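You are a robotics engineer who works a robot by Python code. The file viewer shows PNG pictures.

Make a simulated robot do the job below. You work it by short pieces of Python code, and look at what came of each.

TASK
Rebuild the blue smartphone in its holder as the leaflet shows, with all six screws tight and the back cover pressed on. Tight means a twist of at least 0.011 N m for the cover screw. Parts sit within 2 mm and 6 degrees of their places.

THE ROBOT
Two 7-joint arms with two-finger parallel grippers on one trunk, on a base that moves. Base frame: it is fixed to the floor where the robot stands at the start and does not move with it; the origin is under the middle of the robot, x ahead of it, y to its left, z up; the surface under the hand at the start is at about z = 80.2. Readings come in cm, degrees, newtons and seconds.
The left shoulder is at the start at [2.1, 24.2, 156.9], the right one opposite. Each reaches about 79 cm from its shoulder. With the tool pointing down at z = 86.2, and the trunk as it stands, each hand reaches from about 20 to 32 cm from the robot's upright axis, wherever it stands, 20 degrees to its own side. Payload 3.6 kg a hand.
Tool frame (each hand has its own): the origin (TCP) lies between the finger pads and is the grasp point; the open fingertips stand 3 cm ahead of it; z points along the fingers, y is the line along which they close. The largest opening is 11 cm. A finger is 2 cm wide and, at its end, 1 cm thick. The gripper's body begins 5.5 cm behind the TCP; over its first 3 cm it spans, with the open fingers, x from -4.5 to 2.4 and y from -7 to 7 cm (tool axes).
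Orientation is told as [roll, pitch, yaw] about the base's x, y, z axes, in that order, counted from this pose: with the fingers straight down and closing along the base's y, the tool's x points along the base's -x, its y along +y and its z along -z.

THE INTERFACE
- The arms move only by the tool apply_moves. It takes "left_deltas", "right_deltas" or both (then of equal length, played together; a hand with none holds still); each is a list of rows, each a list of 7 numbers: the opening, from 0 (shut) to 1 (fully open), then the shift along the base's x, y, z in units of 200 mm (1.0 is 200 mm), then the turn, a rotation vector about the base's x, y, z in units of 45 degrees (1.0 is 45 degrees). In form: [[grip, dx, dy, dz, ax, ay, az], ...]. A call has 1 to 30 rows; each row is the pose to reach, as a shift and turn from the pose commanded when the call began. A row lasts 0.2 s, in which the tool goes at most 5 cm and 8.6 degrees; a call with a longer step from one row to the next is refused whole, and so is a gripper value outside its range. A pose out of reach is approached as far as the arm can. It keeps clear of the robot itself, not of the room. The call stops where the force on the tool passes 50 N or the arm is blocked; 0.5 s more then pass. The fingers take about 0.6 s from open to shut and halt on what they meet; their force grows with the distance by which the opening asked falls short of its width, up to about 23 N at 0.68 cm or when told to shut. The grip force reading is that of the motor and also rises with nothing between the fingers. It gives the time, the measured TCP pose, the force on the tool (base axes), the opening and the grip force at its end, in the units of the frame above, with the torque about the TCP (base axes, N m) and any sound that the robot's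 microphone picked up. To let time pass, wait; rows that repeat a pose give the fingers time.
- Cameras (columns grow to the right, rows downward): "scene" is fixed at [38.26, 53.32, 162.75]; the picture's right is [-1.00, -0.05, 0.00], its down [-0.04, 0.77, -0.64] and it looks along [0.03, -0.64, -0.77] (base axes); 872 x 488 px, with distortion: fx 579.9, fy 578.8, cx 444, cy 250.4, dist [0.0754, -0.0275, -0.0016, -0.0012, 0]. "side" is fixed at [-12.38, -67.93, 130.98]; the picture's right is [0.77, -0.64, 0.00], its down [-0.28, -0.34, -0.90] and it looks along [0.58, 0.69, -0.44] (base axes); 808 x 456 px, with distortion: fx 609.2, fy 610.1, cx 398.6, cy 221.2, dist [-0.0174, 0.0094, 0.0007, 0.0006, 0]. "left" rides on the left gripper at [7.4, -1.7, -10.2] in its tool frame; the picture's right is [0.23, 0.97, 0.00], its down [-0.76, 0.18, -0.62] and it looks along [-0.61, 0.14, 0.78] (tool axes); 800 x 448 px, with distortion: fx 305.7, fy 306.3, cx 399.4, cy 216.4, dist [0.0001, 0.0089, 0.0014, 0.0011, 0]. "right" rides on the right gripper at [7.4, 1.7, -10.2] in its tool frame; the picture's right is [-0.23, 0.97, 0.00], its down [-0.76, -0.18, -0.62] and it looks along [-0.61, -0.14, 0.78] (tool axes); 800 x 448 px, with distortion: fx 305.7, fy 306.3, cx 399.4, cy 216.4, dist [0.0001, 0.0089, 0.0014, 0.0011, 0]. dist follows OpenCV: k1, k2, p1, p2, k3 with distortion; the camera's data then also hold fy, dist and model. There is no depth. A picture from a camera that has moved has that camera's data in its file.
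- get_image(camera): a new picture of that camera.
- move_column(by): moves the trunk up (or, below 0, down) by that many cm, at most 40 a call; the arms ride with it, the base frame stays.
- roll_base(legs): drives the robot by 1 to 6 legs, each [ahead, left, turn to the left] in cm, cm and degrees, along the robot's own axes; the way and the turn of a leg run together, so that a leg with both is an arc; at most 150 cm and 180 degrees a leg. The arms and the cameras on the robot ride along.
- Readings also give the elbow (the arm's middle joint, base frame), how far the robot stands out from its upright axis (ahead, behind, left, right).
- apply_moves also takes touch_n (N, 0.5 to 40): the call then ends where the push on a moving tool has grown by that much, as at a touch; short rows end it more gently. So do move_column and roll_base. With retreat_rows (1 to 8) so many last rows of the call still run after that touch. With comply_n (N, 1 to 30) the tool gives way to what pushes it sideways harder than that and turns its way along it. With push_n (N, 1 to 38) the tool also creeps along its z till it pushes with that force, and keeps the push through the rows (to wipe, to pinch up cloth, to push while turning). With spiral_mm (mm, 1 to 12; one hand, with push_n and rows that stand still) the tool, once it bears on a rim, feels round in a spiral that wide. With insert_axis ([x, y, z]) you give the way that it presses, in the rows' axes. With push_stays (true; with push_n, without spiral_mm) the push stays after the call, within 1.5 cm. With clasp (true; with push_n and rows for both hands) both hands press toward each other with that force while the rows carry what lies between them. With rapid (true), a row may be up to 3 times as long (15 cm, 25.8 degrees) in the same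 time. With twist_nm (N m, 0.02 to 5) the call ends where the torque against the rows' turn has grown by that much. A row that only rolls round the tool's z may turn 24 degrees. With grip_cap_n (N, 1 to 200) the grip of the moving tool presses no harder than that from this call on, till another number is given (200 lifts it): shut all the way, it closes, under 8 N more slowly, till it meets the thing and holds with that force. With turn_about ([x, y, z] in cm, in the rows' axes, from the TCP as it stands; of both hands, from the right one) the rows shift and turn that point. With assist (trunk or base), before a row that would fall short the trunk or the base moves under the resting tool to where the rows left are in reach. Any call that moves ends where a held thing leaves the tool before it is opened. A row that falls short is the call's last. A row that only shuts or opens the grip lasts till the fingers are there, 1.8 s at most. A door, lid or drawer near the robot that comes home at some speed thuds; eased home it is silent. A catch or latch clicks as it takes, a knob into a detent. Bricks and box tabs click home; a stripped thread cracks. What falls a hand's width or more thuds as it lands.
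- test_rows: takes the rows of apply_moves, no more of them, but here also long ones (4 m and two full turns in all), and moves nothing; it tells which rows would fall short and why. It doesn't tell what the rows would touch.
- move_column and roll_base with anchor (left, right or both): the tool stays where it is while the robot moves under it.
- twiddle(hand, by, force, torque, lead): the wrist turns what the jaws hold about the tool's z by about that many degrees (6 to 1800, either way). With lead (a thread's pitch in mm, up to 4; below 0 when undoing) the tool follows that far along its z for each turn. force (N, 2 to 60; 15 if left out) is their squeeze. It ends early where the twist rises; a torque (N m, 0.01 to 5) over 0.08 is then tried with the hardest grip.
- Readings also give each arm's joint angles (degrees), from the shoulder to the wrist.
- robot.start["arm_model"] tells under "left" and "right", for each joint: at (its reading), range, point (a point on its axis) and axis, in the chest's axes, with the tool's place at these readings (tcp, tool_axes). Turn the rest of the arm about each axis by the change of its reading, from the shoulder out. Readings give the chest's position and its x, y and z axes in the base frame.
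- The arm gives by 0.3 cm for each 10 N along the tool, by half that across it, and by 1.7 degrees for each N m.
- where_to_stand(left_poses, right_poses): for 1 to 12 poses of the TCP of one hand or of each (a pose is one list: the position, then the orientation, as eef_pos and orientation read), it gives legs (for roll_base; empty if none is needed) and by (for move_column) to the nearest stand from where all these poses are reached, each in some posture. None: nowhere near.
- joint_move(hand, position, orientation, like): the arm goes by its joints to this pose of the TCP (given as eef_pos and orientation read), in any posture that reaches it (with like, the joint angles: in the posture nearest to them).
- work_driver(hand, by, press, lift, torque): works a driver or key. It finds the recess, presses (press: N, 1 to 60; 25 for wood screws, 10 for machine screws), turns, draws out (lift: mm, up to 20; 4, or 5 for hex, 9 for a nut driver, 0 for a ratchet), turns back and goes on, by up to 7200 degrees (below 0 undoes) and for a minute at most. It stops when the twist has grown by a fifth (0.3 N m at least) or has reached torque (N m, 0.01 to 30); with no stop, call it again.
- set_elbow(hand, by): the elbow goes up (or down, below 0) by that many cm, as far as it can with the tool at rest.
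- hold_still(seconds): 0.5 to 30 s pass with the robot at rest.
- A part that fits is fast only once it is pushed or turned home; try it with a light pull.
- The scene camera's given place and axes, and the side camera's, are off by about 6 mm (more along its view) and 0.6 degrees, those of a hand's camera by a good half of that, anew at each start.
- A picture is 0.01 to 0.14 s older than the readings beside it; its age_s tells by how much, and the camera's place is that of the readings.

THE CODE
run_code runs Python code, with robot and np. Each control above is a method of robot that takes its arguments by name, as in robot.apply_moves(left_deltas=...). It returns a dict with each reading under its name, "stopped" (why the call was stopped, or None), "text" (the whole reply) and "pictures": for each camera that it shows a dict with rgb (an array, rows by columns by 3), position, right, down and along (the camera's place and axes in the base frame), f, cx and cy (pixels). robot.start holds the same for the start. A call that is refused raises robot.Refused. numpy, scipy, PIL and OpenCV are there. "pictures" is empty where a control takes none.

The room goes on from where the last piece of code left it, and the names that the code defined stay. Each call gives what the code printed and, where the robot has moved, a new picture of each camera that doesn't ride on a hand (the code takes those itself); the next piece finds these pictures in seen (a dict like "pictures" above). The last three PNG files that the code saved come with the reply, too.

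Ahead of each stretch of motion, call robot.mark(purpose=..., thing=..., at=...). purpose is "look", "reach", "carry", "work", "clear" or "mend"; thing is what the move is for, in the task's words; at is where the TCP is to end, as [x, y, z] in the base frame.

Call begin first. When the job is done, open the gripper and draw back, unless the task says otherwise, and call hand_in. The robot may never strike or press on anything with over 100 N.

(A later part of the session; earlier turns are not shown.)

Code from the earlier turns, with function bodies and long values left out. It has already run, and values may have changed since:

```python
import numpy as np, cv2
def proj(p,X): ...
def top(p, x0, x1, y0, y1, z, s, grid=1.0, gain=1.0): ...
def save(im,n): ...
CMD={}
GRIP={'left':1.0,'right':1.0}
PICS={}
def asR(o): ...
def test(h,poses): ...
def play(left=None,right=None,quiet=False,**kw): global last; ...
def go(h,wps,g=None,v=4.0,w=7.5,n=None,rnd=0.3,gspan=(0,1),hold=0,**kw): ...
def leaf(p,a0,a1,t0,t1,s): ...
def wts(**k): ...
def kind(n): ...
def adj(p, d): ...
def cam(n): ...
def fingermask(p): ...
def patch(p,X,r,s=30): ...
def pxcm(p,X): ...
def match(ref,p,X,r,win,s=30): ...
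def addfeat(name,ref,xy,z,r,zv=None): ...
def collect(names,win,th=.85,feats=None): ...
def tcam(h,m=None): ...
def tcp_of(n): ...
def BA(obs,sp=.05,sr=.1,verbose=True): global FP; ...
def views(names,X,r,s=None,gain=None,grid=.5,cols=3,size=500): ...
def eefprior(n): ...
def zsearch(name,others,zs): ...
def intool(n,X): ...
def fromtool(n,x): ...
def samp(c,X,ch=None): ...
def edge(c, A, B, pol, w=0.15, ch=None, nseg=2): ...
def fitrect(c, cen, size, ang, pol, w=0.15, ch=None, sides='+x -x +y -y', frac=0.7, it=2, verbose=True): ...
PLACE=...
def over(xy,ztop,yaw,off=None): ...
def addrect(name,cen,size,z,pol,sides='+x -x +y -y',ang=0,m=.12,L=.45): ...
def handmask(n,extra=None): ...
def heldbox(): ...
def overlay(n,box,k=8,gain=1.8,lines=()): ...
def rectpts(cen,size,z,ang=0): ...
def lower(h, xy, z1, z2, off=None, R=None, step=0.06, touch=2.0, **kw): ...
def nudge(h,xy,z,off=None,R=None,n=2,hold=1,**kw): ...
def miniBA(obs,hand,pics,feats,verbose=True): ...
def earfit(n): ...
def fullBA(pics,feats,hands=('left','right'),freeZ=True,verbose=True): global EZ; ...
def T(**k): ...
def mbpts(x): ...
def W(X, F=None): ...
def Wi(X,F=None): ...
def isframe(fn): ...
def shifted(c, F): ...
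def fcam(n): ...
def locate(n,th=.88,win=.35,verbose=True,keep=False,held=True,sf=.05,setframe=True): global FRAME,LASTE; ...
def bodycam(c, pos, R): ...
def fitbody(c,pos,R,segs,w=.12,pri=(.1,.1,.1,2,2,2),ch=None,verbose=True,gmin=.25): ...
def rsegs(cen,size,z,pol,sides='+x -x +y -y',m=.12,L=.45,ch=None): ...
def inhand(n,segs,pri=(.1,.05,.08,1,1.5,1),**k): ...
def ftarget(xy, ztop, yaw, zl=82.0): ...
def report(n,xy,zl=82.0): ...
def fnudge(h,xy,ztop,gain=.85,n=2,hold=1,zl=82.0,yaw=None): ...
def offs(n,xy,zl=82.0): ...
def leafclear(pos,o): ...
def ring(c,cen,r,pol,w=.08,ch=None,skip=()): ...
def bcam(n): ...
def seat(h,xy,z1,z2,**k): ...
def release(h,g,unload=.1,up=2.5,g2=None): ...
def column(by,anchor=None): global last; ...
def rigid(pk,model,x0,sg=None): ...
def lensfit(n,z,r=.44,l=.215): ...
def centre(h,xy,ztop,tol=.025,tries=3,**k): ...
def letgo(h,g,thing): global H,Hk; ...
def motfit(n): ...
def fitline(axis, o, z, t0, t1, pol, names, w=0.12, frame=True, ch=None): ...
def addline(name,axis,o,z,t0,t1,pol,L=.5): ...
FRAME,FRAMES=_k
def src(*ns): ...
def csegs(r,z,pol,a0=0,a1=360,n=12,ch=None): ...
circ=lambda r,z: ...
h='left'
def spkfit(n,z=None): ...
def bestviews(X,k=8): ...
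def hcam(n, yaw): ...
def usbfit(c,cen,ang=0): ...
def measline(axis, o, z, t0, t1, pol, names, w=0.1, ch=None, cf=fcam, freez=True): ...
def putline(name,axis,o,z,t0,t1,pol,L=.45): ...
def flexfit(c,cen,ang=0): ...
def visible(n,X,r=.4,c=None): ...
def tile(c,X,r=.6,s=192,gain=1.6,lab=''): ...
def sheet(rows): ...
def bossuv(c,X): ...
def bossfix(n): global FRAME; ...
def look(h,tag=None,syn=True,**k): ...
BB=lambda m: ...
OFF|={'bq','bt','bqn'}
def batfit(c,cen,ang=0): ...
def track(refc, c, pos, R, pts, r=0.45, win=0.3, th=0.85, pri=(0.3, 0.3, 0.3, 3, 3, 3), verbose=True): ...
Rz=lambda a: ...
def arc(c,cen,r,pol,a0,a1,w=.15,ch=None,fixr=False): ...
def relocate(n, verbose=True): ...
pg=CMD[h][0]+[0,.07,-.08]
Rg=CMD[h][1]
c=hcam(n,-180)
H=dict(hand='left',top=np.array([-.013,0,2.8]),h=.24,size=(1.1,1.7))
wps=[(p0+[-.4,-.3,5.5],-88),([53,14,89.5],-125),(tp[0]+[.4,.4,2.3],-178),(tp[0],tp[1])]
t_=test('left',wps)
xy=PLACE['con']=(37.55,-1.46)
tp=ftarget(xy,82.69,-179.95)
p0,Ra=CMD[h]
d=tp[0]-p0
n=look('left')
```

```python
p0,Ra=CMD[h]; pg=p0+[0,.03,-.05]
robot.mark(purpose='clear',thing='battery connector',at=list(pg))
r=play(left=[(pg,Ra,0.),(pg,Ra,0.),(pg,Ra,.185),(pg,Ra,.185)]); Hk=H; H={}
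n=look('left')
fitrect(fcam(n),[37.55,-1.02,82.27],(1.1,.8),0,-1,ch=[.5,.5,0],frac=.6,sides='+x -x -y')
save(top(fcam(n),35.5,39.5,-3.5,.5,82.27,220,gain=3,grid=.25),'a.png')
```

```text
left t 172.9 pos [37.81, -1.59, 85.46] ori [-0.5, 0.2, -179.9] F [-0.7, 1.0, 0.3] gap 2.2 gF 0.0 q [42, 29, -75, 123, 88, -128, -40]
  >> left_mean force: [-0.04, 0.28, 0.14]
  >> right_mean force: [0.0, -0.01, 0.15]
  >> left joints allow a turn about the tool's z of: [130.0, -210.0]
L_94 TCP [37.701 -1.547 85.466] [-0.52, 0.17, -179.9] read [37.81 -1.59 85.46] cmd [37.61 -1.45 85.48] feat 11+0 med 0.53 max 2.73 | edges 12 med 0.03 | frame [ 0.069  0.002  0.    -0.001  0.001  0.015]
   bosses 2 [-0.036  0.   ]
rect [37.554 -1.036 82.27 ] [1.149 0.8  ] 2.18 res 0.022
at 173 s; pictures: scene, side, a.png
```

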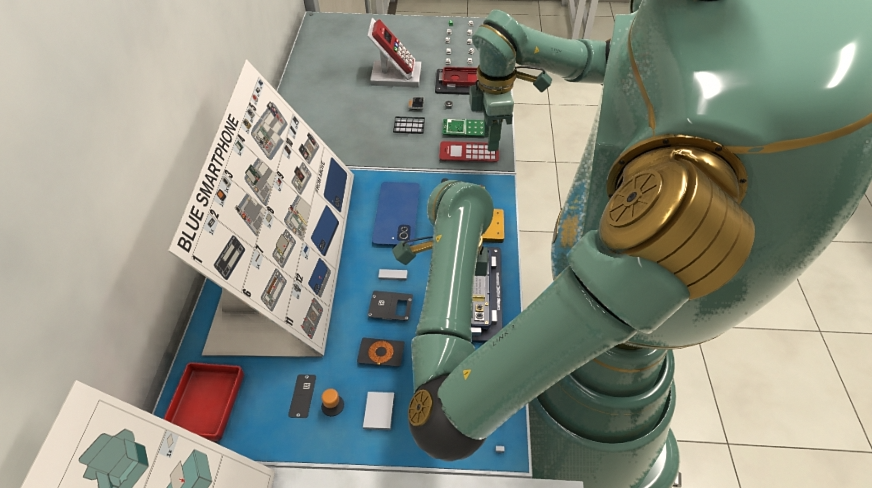

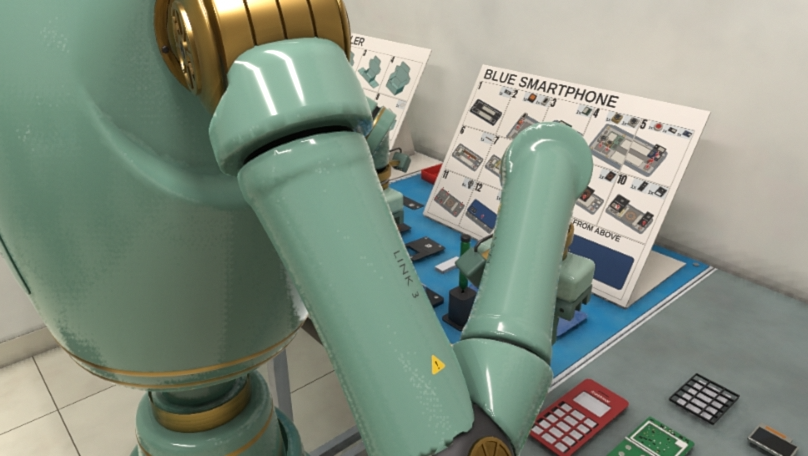

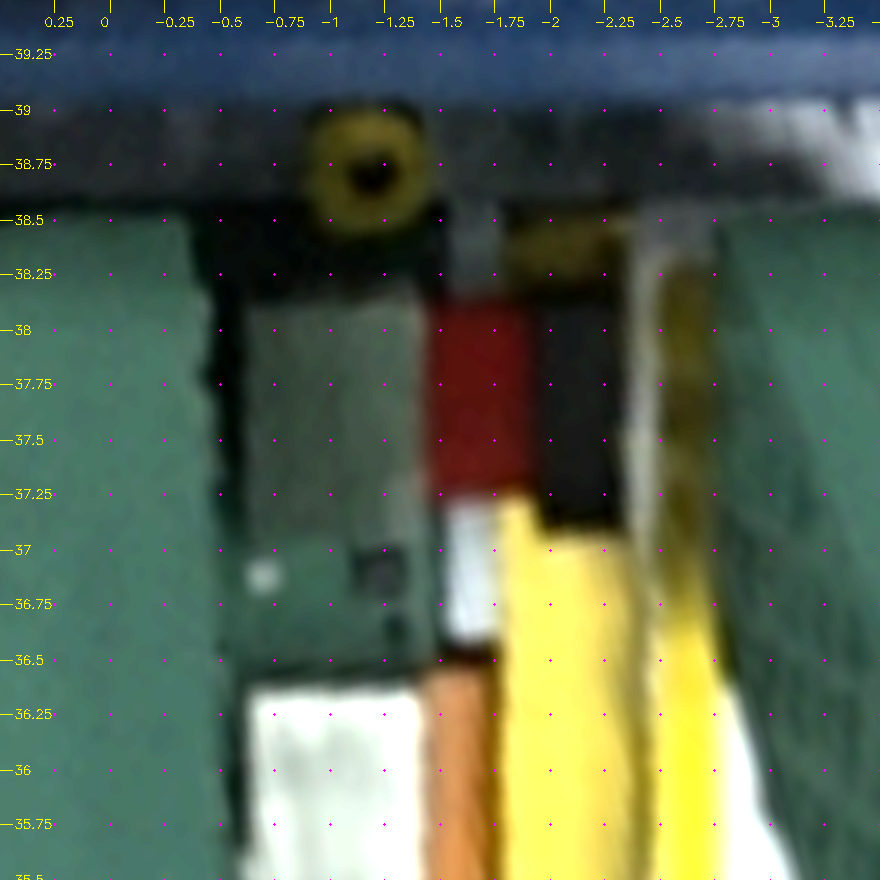

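```python
p0,Ra=CMD[h]; Rt=asR([-.1,.05,-179.9])
robot.mark(purpose='work',thing='battery connector',at=[37.45,-1.12,85.2])
rows=[(np.array([37.6,-1.3,85.6]),Rt,0.),(np.array([37.47,-1.15,85.62]),Rt,0.),(np.array([37.47,-1.15,85.6]),Rt,0.),(np.array([37.47,-1.15,85.5]),Rt,0.),(np.array([37.47,-1.15,85.36]),Rt,0.),(np.array([37.47,-1.15,85.26]),Rt,0.)]+[(np.array([37.47,-1.15,85.18]),Rt,0.)]*3
r=play(left=rows,grip_cap_n=10)
n=look('left',syn=False)
```

```text
left t 174.8 pos [37.33, -1.22, 85.36] ori [0.3, 0.1, -179.8] F [0.8, 1.7, 4.0] gap 0.0 gF 11.9 q [41, 30, -74, 125, 87, -126, -41]
  >> left_mean force: [0.92, 1.09, 4.76]
  >> right_mean force: [-0.05, 0.35, 0.32]
  >> left joints allow a turn about the tool's z of: [130.0, -210.0]
  >> heard: snap
L_95 TCP [37.361 -1.1   85.347] [0.24, 0.14, -179.86] read [37.33 -1.22 85.36] cmd [37.47 -1.15 85.18] feat 11+0 med 0.59 max 2.55 | edges 15 med 0.03 | frame [ 0.07   0.007  0.    -0.001  0.002  0.024]
   bosses 3 [-0.02  -0.003]
at 175 s; pictures: scene, side
```

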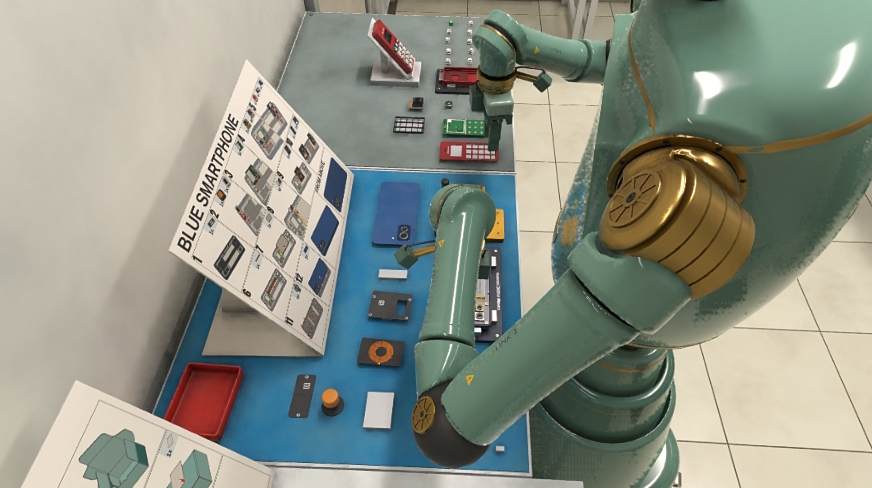

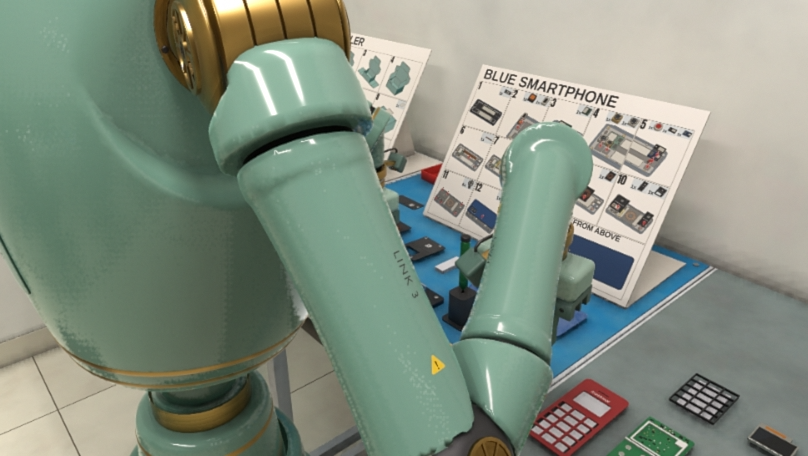

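```python
save(leaf(PICS['Leaf1'],23.5,40.5,11.5,19.8,90),'a.png')
for m in ('L1','L2'): print(m,pxcm(cam(m),np.array([61,5,84.])),cam(m)['position'])
save(np.hstack([leaf(PICS[m],0.5,9.5,19.5,29,80) for m in ('L1','L2')]),'b.png')
b=bestviews([49.2,7.8,80.94],10); print(b)
save(views([x[1] for x in b[:6]],[49.3,7.8,80.94],4.2,grid=1),'c.png')
```

```text
L1 7.906981833577932 [ 40.81684086  -6.37018304 112.34989963]
L2 6.328877001843375 [ 30.73805824  -4.35933874 110.9898637 ]
[(31.8, 'L_32'), (31.0, 'L_31'), (26.3, 'L_30'), (22.1, 'L_8'), (22.1, 'L_7'), (21.9, 'L_6'), (21.9, 'L_5'), (21.8, 'L_4'), (21.7, 'L_3'), (19.6, 'L_9')]
at 175 s; pictures: a.png, b.png, c.png
```

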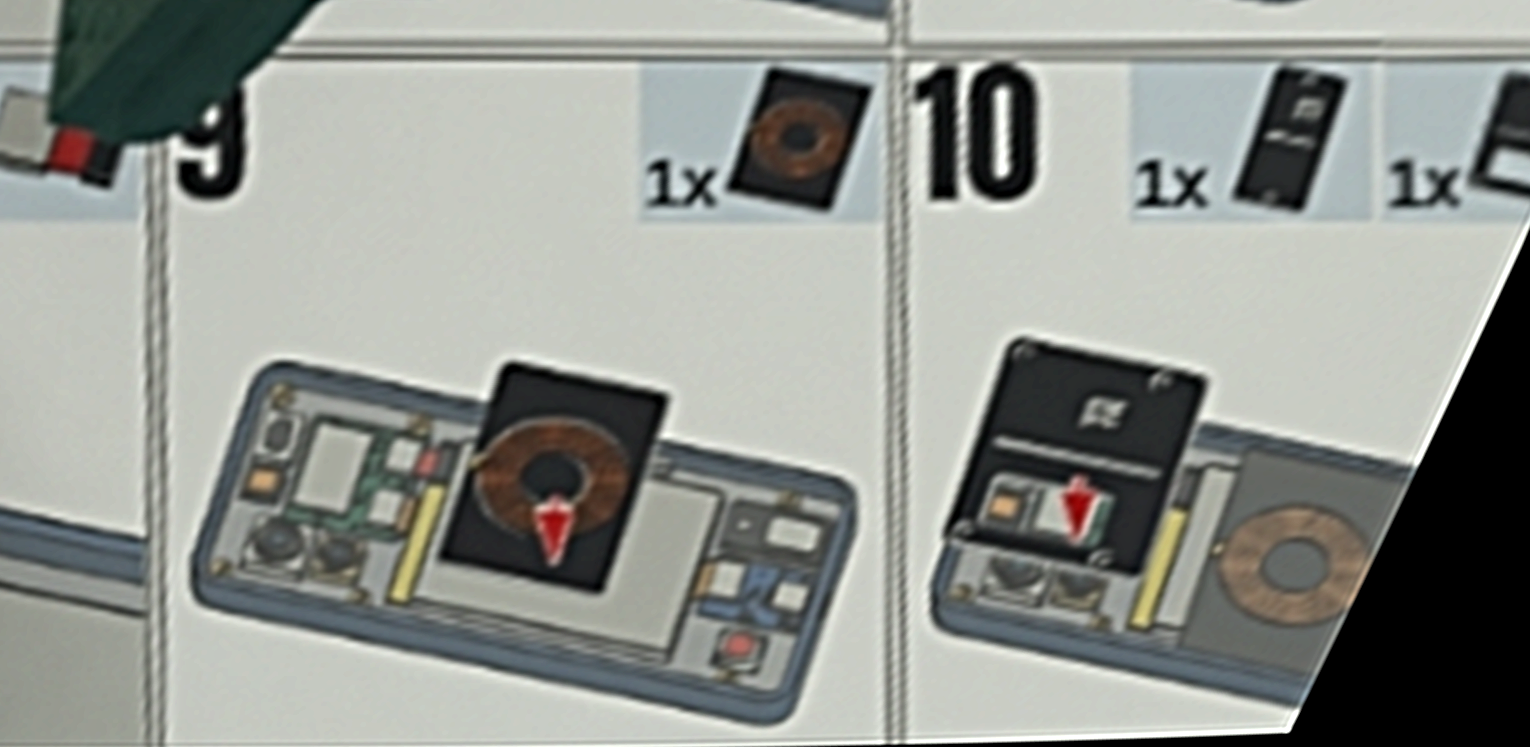

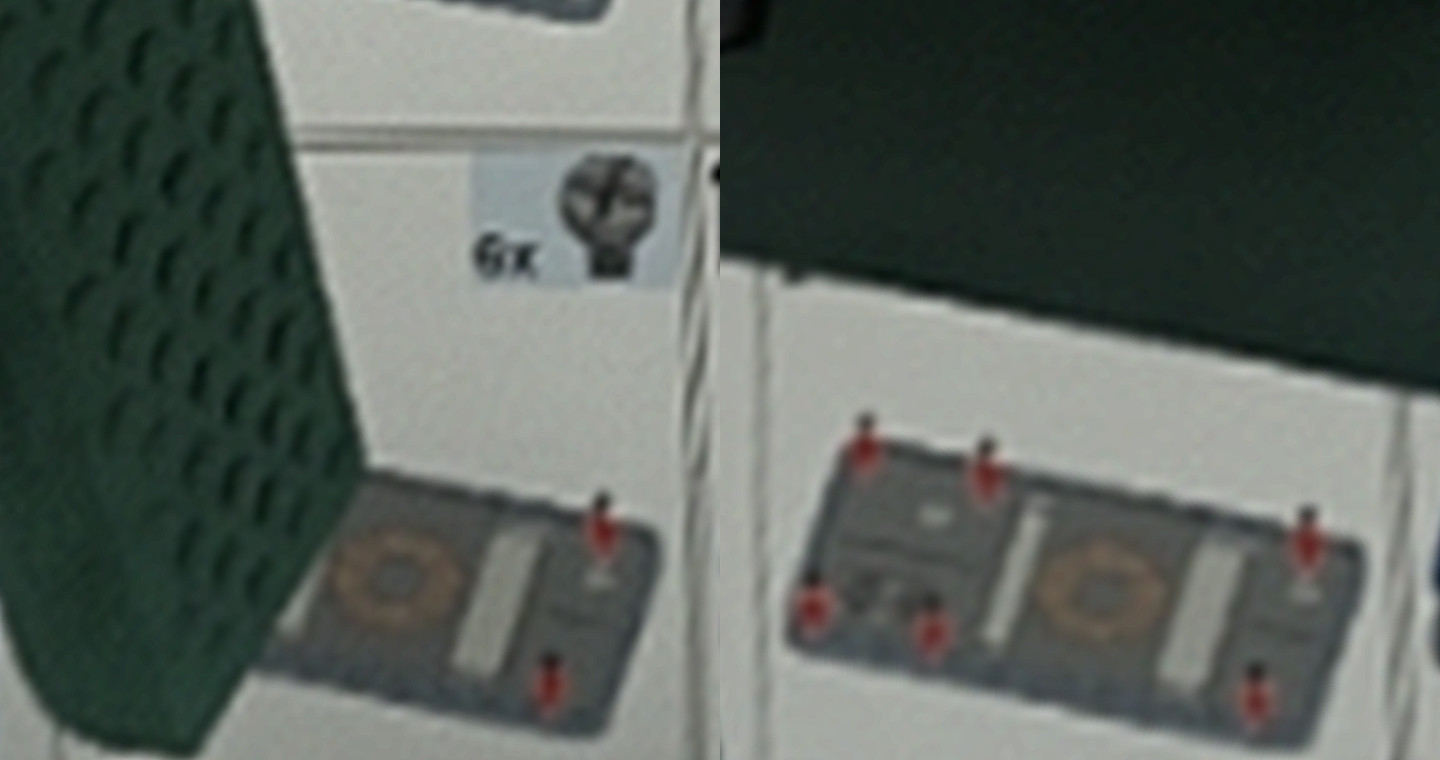

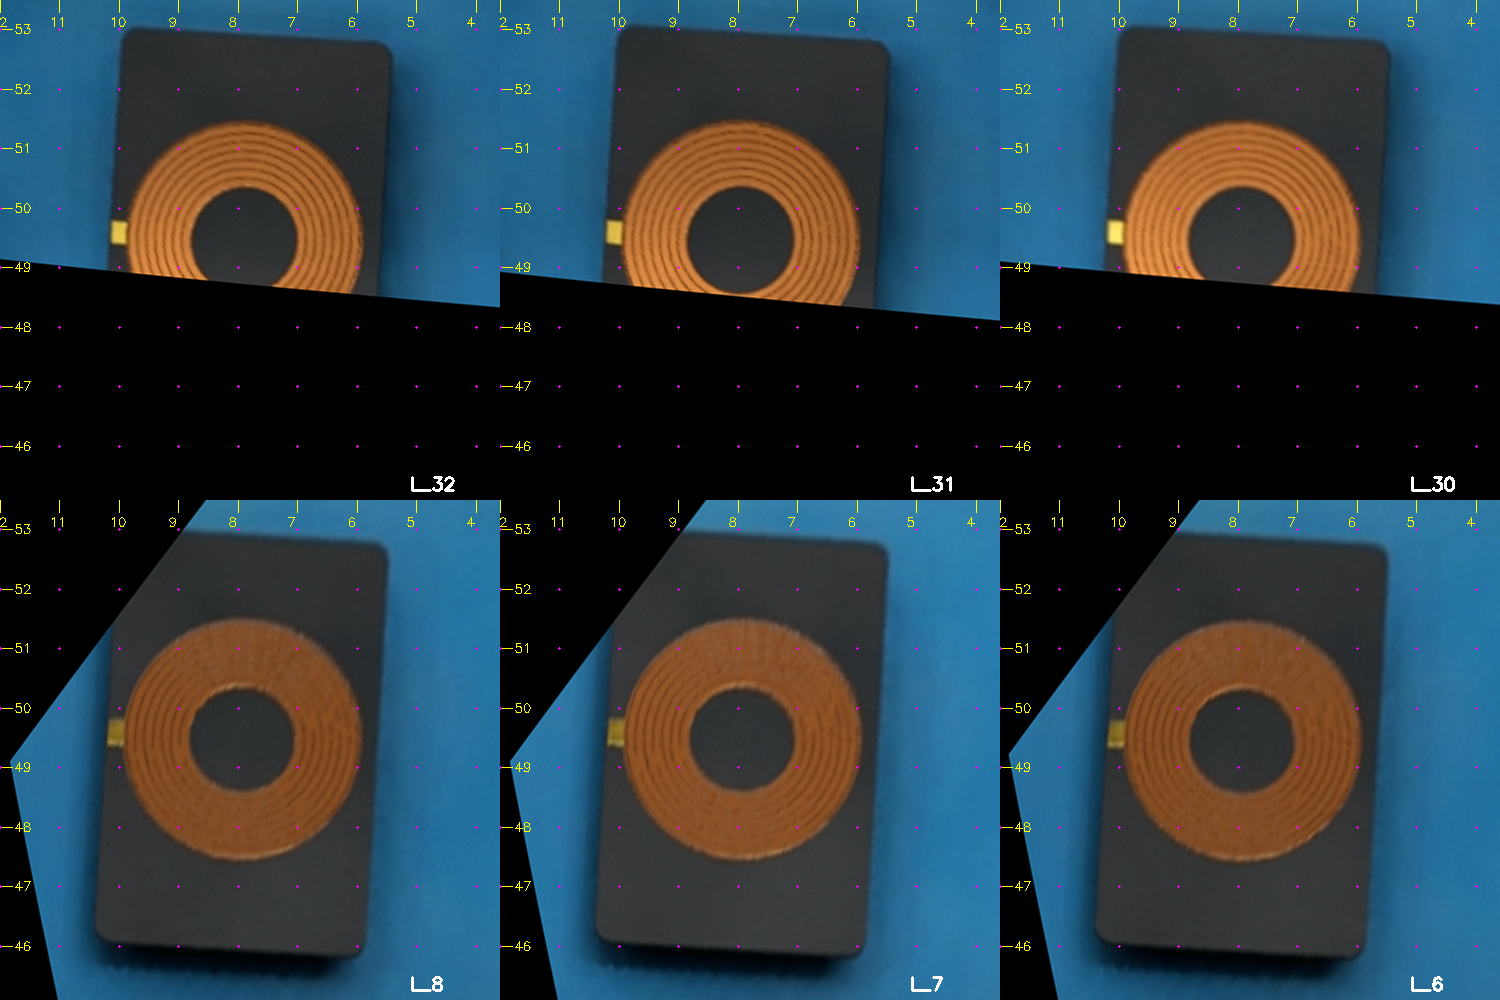

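```python
rows=[]
for X in ((32.25,-3.55),(32.25,-7.65),(39.1,-3.55),(39.1,-7.65)):
    l=sorted([(pxcm(fcam(m),np.array([*X,82.4])),m) for m in FRAMES if m[:2]=='L_' and int(m[2:])>=40 and visible(m,[*X,82.4],.5)],reverse=True); sel=[]
    for s,m in l:
        if all(np.linalg.norm(fcam(m)['position']-fcam(q)['position'])>3.5 for q in sel): sel.append(m)
    rows.append([tile(fcam(m),[*X,82.4],.8,240,2.2,lab=m) for m in sel[:6]])
save(sheet(rows),'a.png')
pk={}
for m in ('L_6','L_8','L_80','L_57','L_58'):
    c=cam(m)
    try:
        cen,r_,res=arc(c,[49.45,7.92,80.94],.9,1,0,340,ch=[1,0,-1],w=.12); print(m,cen.round(3),round(r_,3),round(res,3))
        if res<.03: pk[m]=proj(c,cen)
    except Exception as e: print(m,e)
T(**pk)
CB=lambda m: bodycam(cam(m),np.array([49.45,7.92,80.9]),Rz(-3.5))
ms=['L_6','L_30','L_80','L_57','L_58','L_61']
measline(1,2.28,0,-3,-1,1,ms,cf=CB,ch=[0,0,1],w=.15); measline(1,2.28,0,1,3,1,ms,cf=CB,ch=[0,0,1],w=.15); measline(1,-2.28,0,-3,-1,-1,ms,cf=CB,ch=[0,0,1],w=.15); measline(1,-2.28,0,1,3,-1,ms,cf=CB,ch=[0,0,1],w=.15)
measline(0,3.48,0,-1.8,1.8,1,ms,cf=CB,ch=[0,0,1],w=.15); measline(0,-3.48,0,-1.8,1.8,-1,ms,cf=CB,ch=[0,0,1],w=.15);
```

```text
L_6 [49.44  7.93 80.94] 0.878 0.01
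L_8 [49.466  7.935 80.94 ] 0.879 0.011
L_80 [49.449  7.941 80.94 ] 0.873 0.019
L_57 [49.466  7.933 80.94 ] 0.862 0.018
L_58 [49.456  7.94  80.94 ] 0.874 0.016
[49.46  7.93 80.94] [[0.3, -0.0], [-0.3, -0.0], [-0.1, 0.1], [-0.1, -0.0], [0.1, 0.0]]
[('L_6', np.float64(2.338), np.float64(-0.12), 4), ('L_80', np.float64(2.413), np.float64(0.37), 2), ('L_58', np.float64(2.389), np.float64(0.99), 2)]
 -> o 2.363 z -0.043 res [ 0.02  -0.035  0.015]
[('L_6', np.float64(2.323), np.float64(-0.12), 1), ('L_30', np.float64(2.33), np.float64(-0.54), 4)]
 -> o 2.321 z 0.017 res [ 0. -0.]
[('L_6', np.float64(-2.287), np.float64(0.2), 4), ('L_80', np.float64(-2.278), np.float64(0.69), 4), ('L_57', np.float64(-2.274), np.float64(0.84), 4)]
 -> o -2.291 z -0.019 res [-0.     0.001 -0.001]
[('L_6', np.float64(-2.278), np.float64(0.2), 4), ('L_30', np.float64(-2.305), np.float64(-0.23), 4), ('L_80', np.float64(-2.273), np.float64(0.69), 4)]
 -> o -2.293 z -0.033 res [-0.008  0.004  0.004]
[('L_6', np.float64(3.494), np.float64(-1.29), 6), ('L_30', np.float64(3.525), np.float64(-0.35), 8)]
 -> o 3.536 z -0.032 res [ 0. -0.]
[('L_6', np.float64(-3.621), np.float64(-0.8), 1), ('L_80', np.float64(-3.606), np.float64(-0.4), 8), ('L_57', np.float64(-3.468), np.float64(0.39), 8), ('L_58', np.float64(-3.504), np.float64(1.35), 6), ('L_61', np.float64(-3.533), np.float64(1.52), 4)]
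 -> o -3.565 z -0.045 res [ 0.02   0.023 -0.079 -0.     0.037]
at 175 s; pictures: a.png
```

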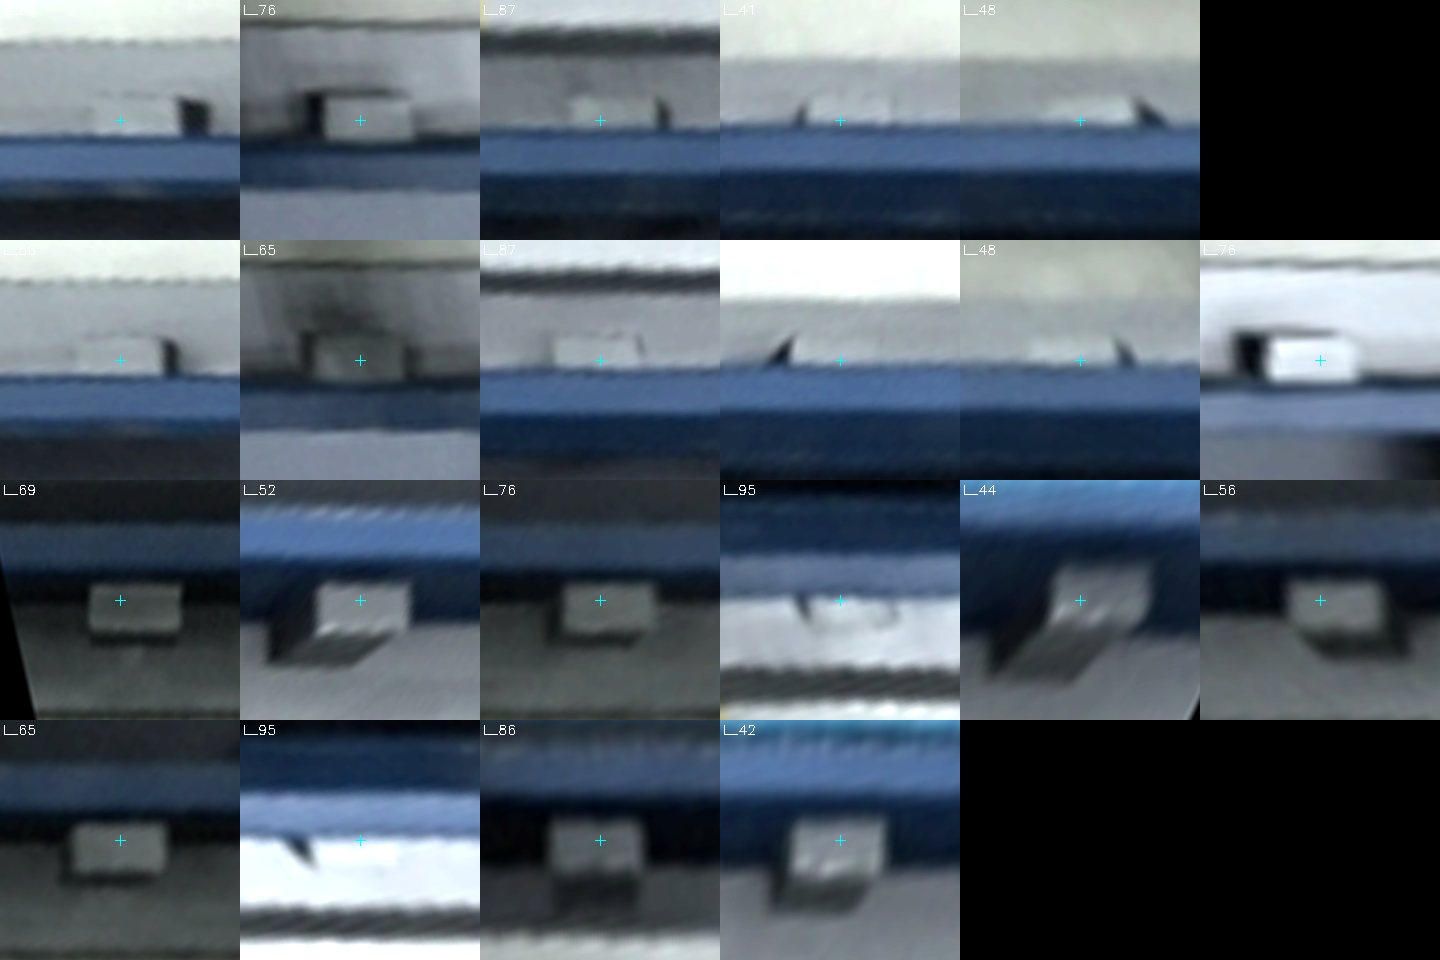

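```python
PLACE['coil']=(35.66,-5.625)
wps=[([37.6,-1.0,88.0],-180),([49.0,7.6,87.0],-183.3),([49.46,7.93,84.6],-183.5)]
t_=test('left',wps+[([49.46,7.93,83.7],-183.5)]); print(t_)
if t_.startswith('every'):
    robot.mark(purpose='reach',thing='wireless coil',at=[49.46,7.93,83.79])
    r=go('left',wps,g=.51,gspan=(.25,.7),hold=1)
    n=look('left')
    save(np.clip(PICS[n]['rgb']*1.5,0,255).astype(np.uint8),'b.png')
    save(views([n],[49.46,7.93,80.89],4.2,size=900,cols=1,grid=.5),'a.png')
    print(arc(cam(n),[49.45,7.92,80.94],.9,1,0,340,ch=[1,0,-1],w=.12))
    fitrect(cam(n),[49.46,7.93,80.89],(7.03,4.6),-3.5,1,ch=[0,0,1],frac=.85)
```

```text
every row is in reach
  left t 176.9 pos [49.48, 8.0, 84.56] ori [0.5, 0.1, 176.3] F [0.5, -0.4, -1.1] gap 5.6 gF 0.1 q [39, 43, -57, 112, 88, -114, -78]
  >> left joints allow a turn about the tool's z of: [90.0, -250.0]
L_96 TCP [49.468  8.008 84.613] [0.49, 0.05, 176.3] read [49.48  8.   84.56] cmd [49.46  7.93 84.6 ] feat 3+0 med 0.18 max 0.23
(array([49.46903634,  7.98581021, 80.94      ]), np.float64(0.8843935595442813), np.float64(0.009452484203244627))
rect [49.577  8.003 80.89 ] [7.228 4.667] -3.49 res 0.008
at 177 s; pictures: scene, side, b.png, a.png
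```

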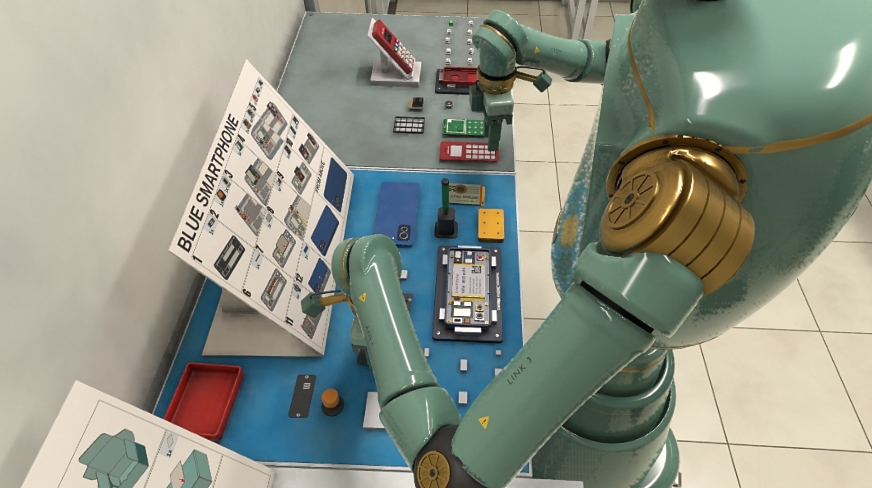

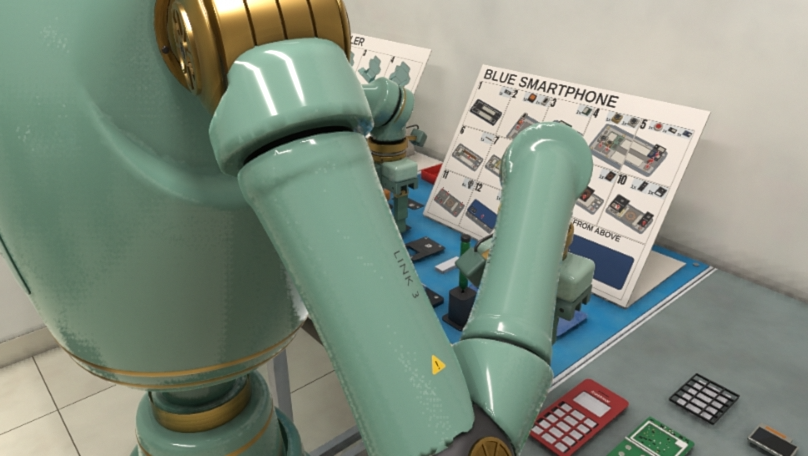

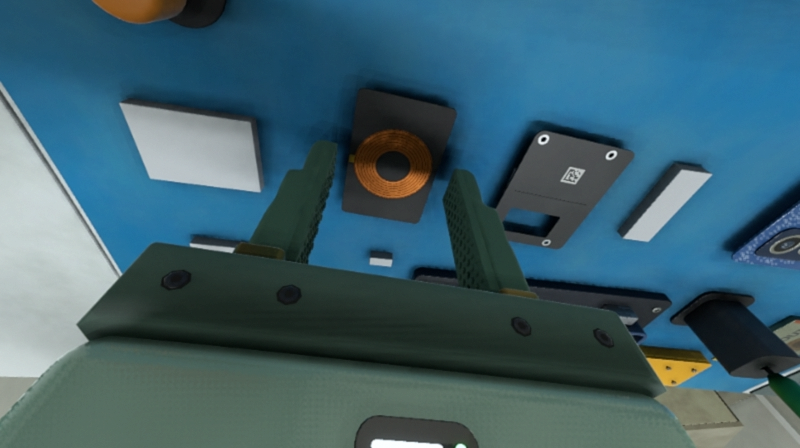

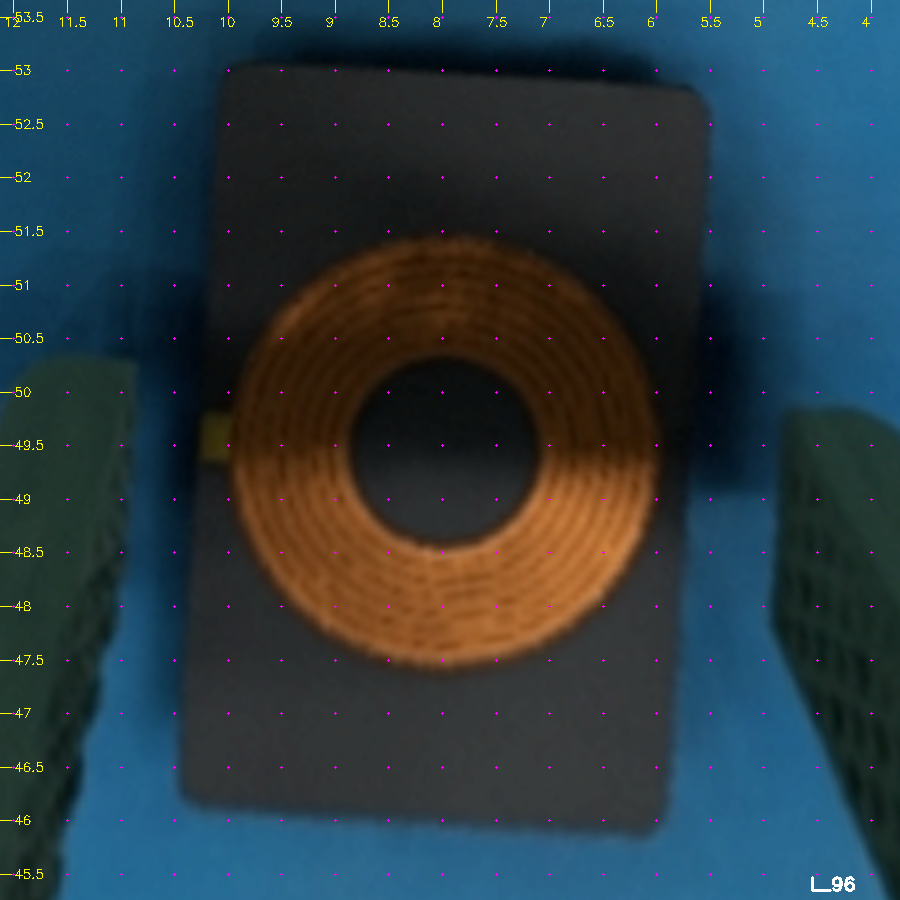

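```python
OFF|={'coil'}
r=go('left',[([49.465,7.98,83.76],[.15,0,-183.5])],n=3,hold=1)
n=look('left'); print(arc(cam(n),[49.45,7.92,80.94],.9,1,0,340,ch=[1,0,-1],w=.12))
```

```text
left t 178.0 pos [49.33, 8.01, 83.84] ori [0.1, 0.0, 176.4] F [0.0, -0.2, -0.7] gap 5.6 gF 0.1 q [38, 42, -58, 111, 86, -113, -78]
  >> left joints allow a turn about the tool's z of: [90.0, -250.0]
L_97 TCP [49.427  8.019 83.877] [-0.0, -0.02, 176.32] read [49.33  8.01 83.84] cmd [49.46  7.98 83.76] feat 3+0 med 0.25 max 0.31
(array([49.46986901,  8.00431393, 80.94      ]), np.float64(0.8855342010983167), np.float64(0.006447672913188041))
at 178 s; pictures: scene, side
```

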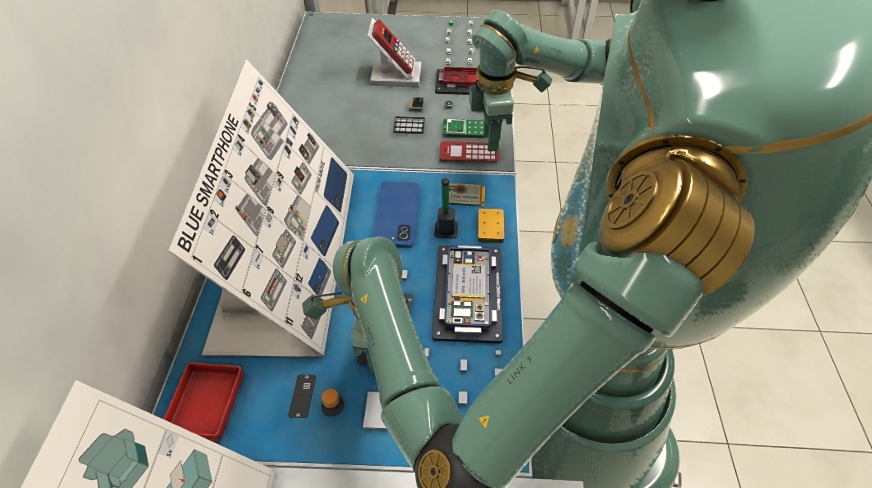

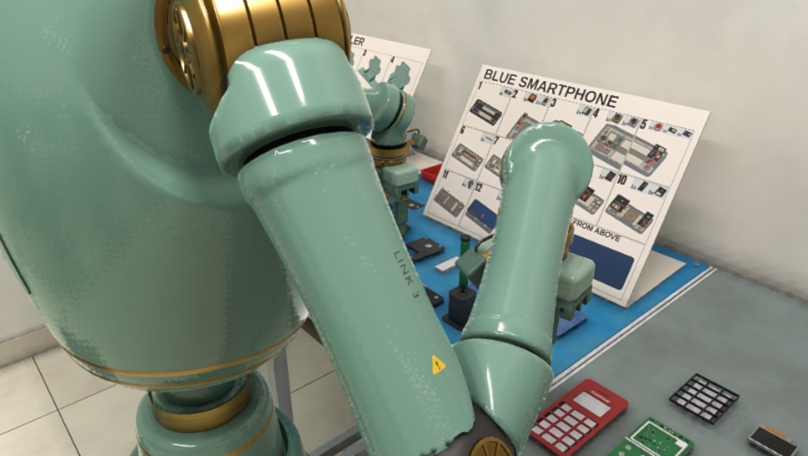

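```python
pg=CMD[h][0]+[.02,-.01,-.11]; Rg=CMD[h][1]
r=play(left=[(pg,Rg,GRIP[h]),(pg,Rg,0.0),(pg,Rg,0.0),(pg,Rg,0.0)],grip_cap_n=7)
n=look('left'); cc=arc(cam(n),[49.45,7.96,80.94],.9,1,0,340,ch=[1,0,-1],w=.12); print(cc)
def coilsegs(sides='+x -x +y -y',pol=1,ch=[0,0,1]):
    s=csegs(.88,0.04,1,n=16,ch=[1,0,-1])+csegs(1.99,0.04,-1,n=24,ch=[1,0,-1]); return s
p,R=fitbody(cam('L_97'),[49.47,8.0,80.9],Rz(-3.5),coilsegs(),pri=(.2,.2,.001,.01,.01,.01)); print(p)
cb=bodycam(cam('L_97'),p,Rz(-3.5)); print(arc(cb,[0,0,.04],1.99,-1,0,340,ch=[1,0,-1]))
measline(1,2.3,0,-3,-1,1,['L_97'],cf=lambda m:cb,ch=[0,0,1],w=.15); measline(1,-2.3,0,-3,-1,-1,['L_97'],cf=lambda m:cb,ch=[0,0,1],w=.15); measline(0,-3.5,0,-1.8,1.8,-1,['L_97'],cf=lambda m:cb,ch=[0,0,1],w=.15);measline(0,3.5,0,-1.8,1.8,-1,['L_97'],cf=lambda m:cb,ch=[1,0,0],w=.15)
c=hcam(n,-180); p,R=fitbody(c,[0,0,-2.88],np.eye(3),coilsegs(),pri=(.2,.2,.2,1,1,.01),w=.15); print(p)
save(top(c,-4.2,4.2,-4.2,4.2,p[2],110,grid=.5,gain=2),'a.png')
```

```text
left t 179.7 pos [49.34, 7.82, 83.69] ori [0.0, -0.1, 176.4] F [0.1, 0.1, 1.0] gap 4.57 gF 6.4 q [38, 42, -58, 111, 86, -113, -79]
  >> left_mean force: [0.1, -0.04, 1.29]
  >> right_mean force: [-0.1, 0.09, 0.44]
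  >> left joints allow a turn about the tool's z of: [90.0, -250.0]
L_98 TCP [49.452  7.932 83.725] [-0.05, -0.13, 176.32] read [49.34  7.82 83.69] cmd [49.45  8.01 83.77] feat 3+0 med 0.09 max 0.42
(array([49.44194778,  7.92319644, 80.94      ]), np.float64(0.8827507706365177), np.float64(0.009949675045045847))
body shift [ 0.004  0.005  0.    -0.     0.003 -0.   ] edges 40 med 0.14 max 0.43
[49.47388021  8.00522486 80.90040741]
(array([-0.00331509, -0.00442317,  0.04      ]), np.float64(1.9976719234672906), np.float64(0.00852883653031844))
[('L_97', np.float64(2.352), np.float64(-0.06), 4)]
 -> o 2.352 z -0.000 res [0.]
[('L_97', np.float64(-2.305), np.float64(0.29), 4)]
 -> o -2.305 z -0.000 res [0.]
[('L_97', np.float64(-3.517), np.float64(0.85), 8)]
 -> o -3.517 z 0.000 res [-0.]
[('L_97', np.float64(3.507), np.float64(0.32), 8)]
 -> o 3.507 z 0.000 res [-0.]
body shift [-0.016 -0.015  0.029  0.071  0.371 -0.   ] edges 40 med 0.07 max 0.38
[-0.01627306 -0.01466758 -2.85058824]
at 180 s; pictures: scene, side, a.png
```

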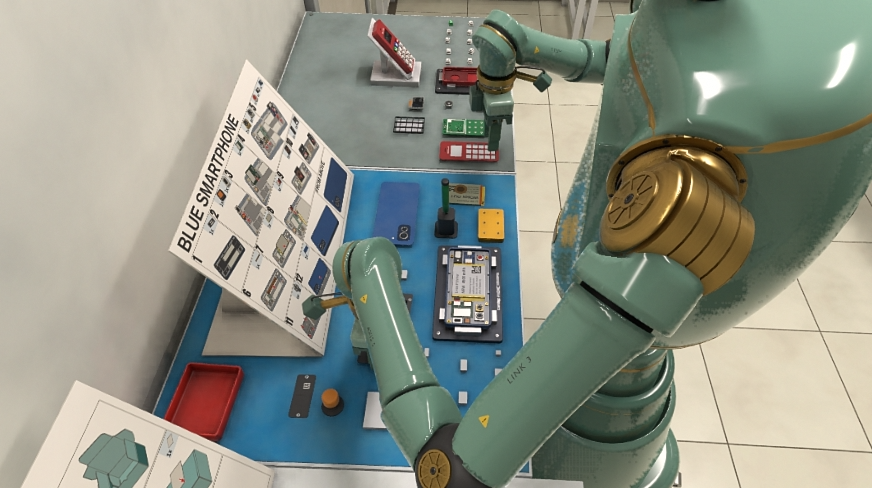

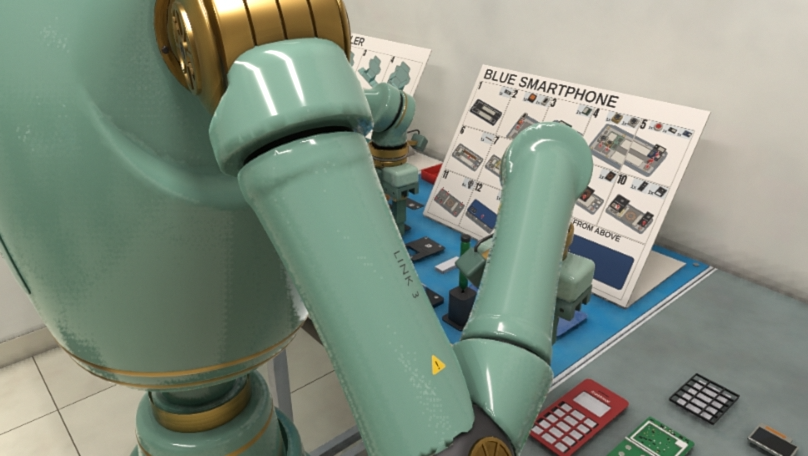

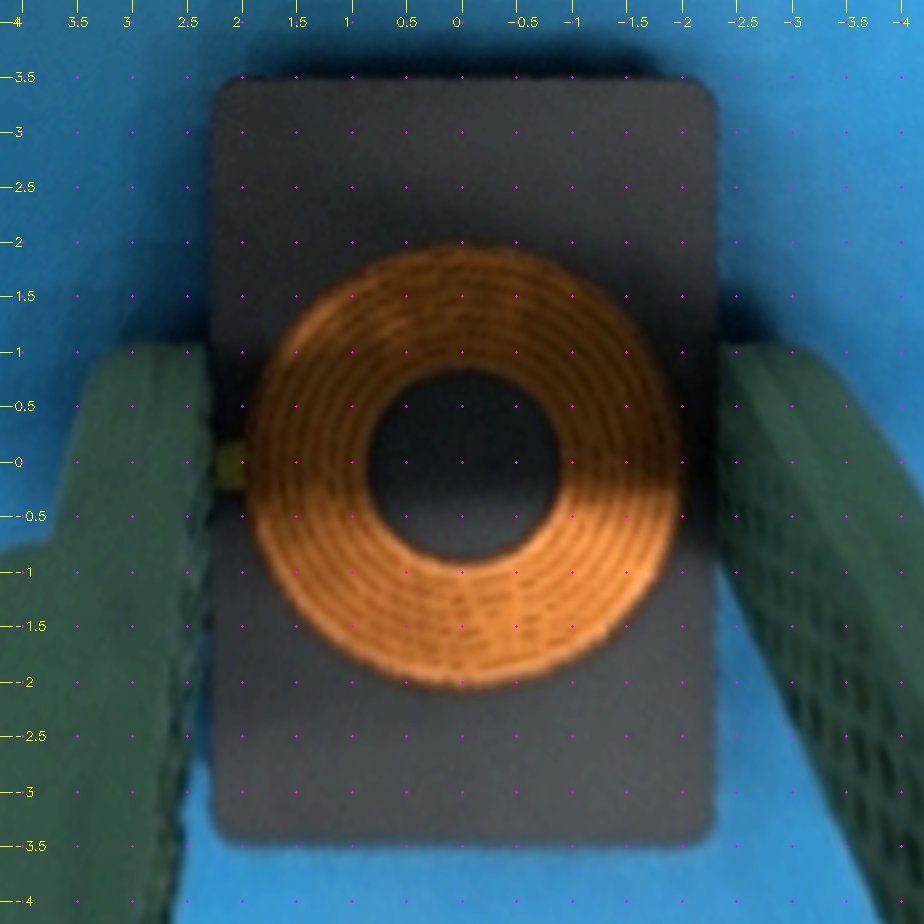

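```python
H=dict(hand='left',top=np.array([-.005,0,2.84]),h=.06,size=(7.02,4.6)); xy=PLACE['coil']
FRAME[0]=.045
tp=ftarget(xy,83.05,-180); print(tp[0])
p0=CMD['left'][0]
wps=[(p0+[-.2,-.2,4.0],CMD[h][1]),(tp[0]+[.4,.4,1.7],tp[1]),(tp[0],tp[1])]
t_=test('left',wps); print(t_)
if t_.startswith('every'):
    robot.mark(purpose='carry',thing='wireless coil',at=[35.7,-5.63,85.46])
    r=go('left',wps,hold=1)
    n=look('left'); report(n,xy)
    c=hcam(n,-180); p,R=fitbody(c,[0,0,-2.84],np.eye(3),coilsegs(),pri=(.2,.2,.2,1,1,.01),w=.15); print(p)
    save(np.clip(PICS[n]['rgb']*1.8,0,255).astype(np.uint8),'b.png')
    save(top(fcam(n),31,40.5,-13.5,3.5,82.33,90,gain=1.8,grid=.5),'a.png')
```

```text
[35.71041744 -5.62082945 85.89032173]
every row is in reach
  left t 182.0 pos [35.52, -5.63, 85.66] ori [-0.1, -0.1, -179.7] F [0.0, -0.2, 0.6] gap 4.57 gF 6.4 q [43, 21, -78, 120, 90, -131, -33]
  >> left joints allow a turn about the tool's z of: [140.0, -200.0]
L_99 TCP [35.534 -5.651 85.716] [-0.06, -0.11, -179.77] read [35.52 -5.63 85.66] cmd [35.71 -5.62 85.89] feat 7+0 med 0.77 max 1.94 | edges 8 med 0.05 | frame [ 0.064  0.    -0.001 -0.002 -0.003 -0.059]
   bosses 2 [-0.023 -0.013]
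part top (frame) [35.46  -5.638 82.876] off [-0.2   -0.013] ori (frame) [  -0.06   -0.11 -179.71]
body shift [-0.001 -0.013  0.023 -0.241  0.007  0.   ] edges 40 med 0.13 max 0.33
[-0.00126589 -0.01287063 -2.81696032]
at 182 s; pictures: scene, side, b.png, a.png
```

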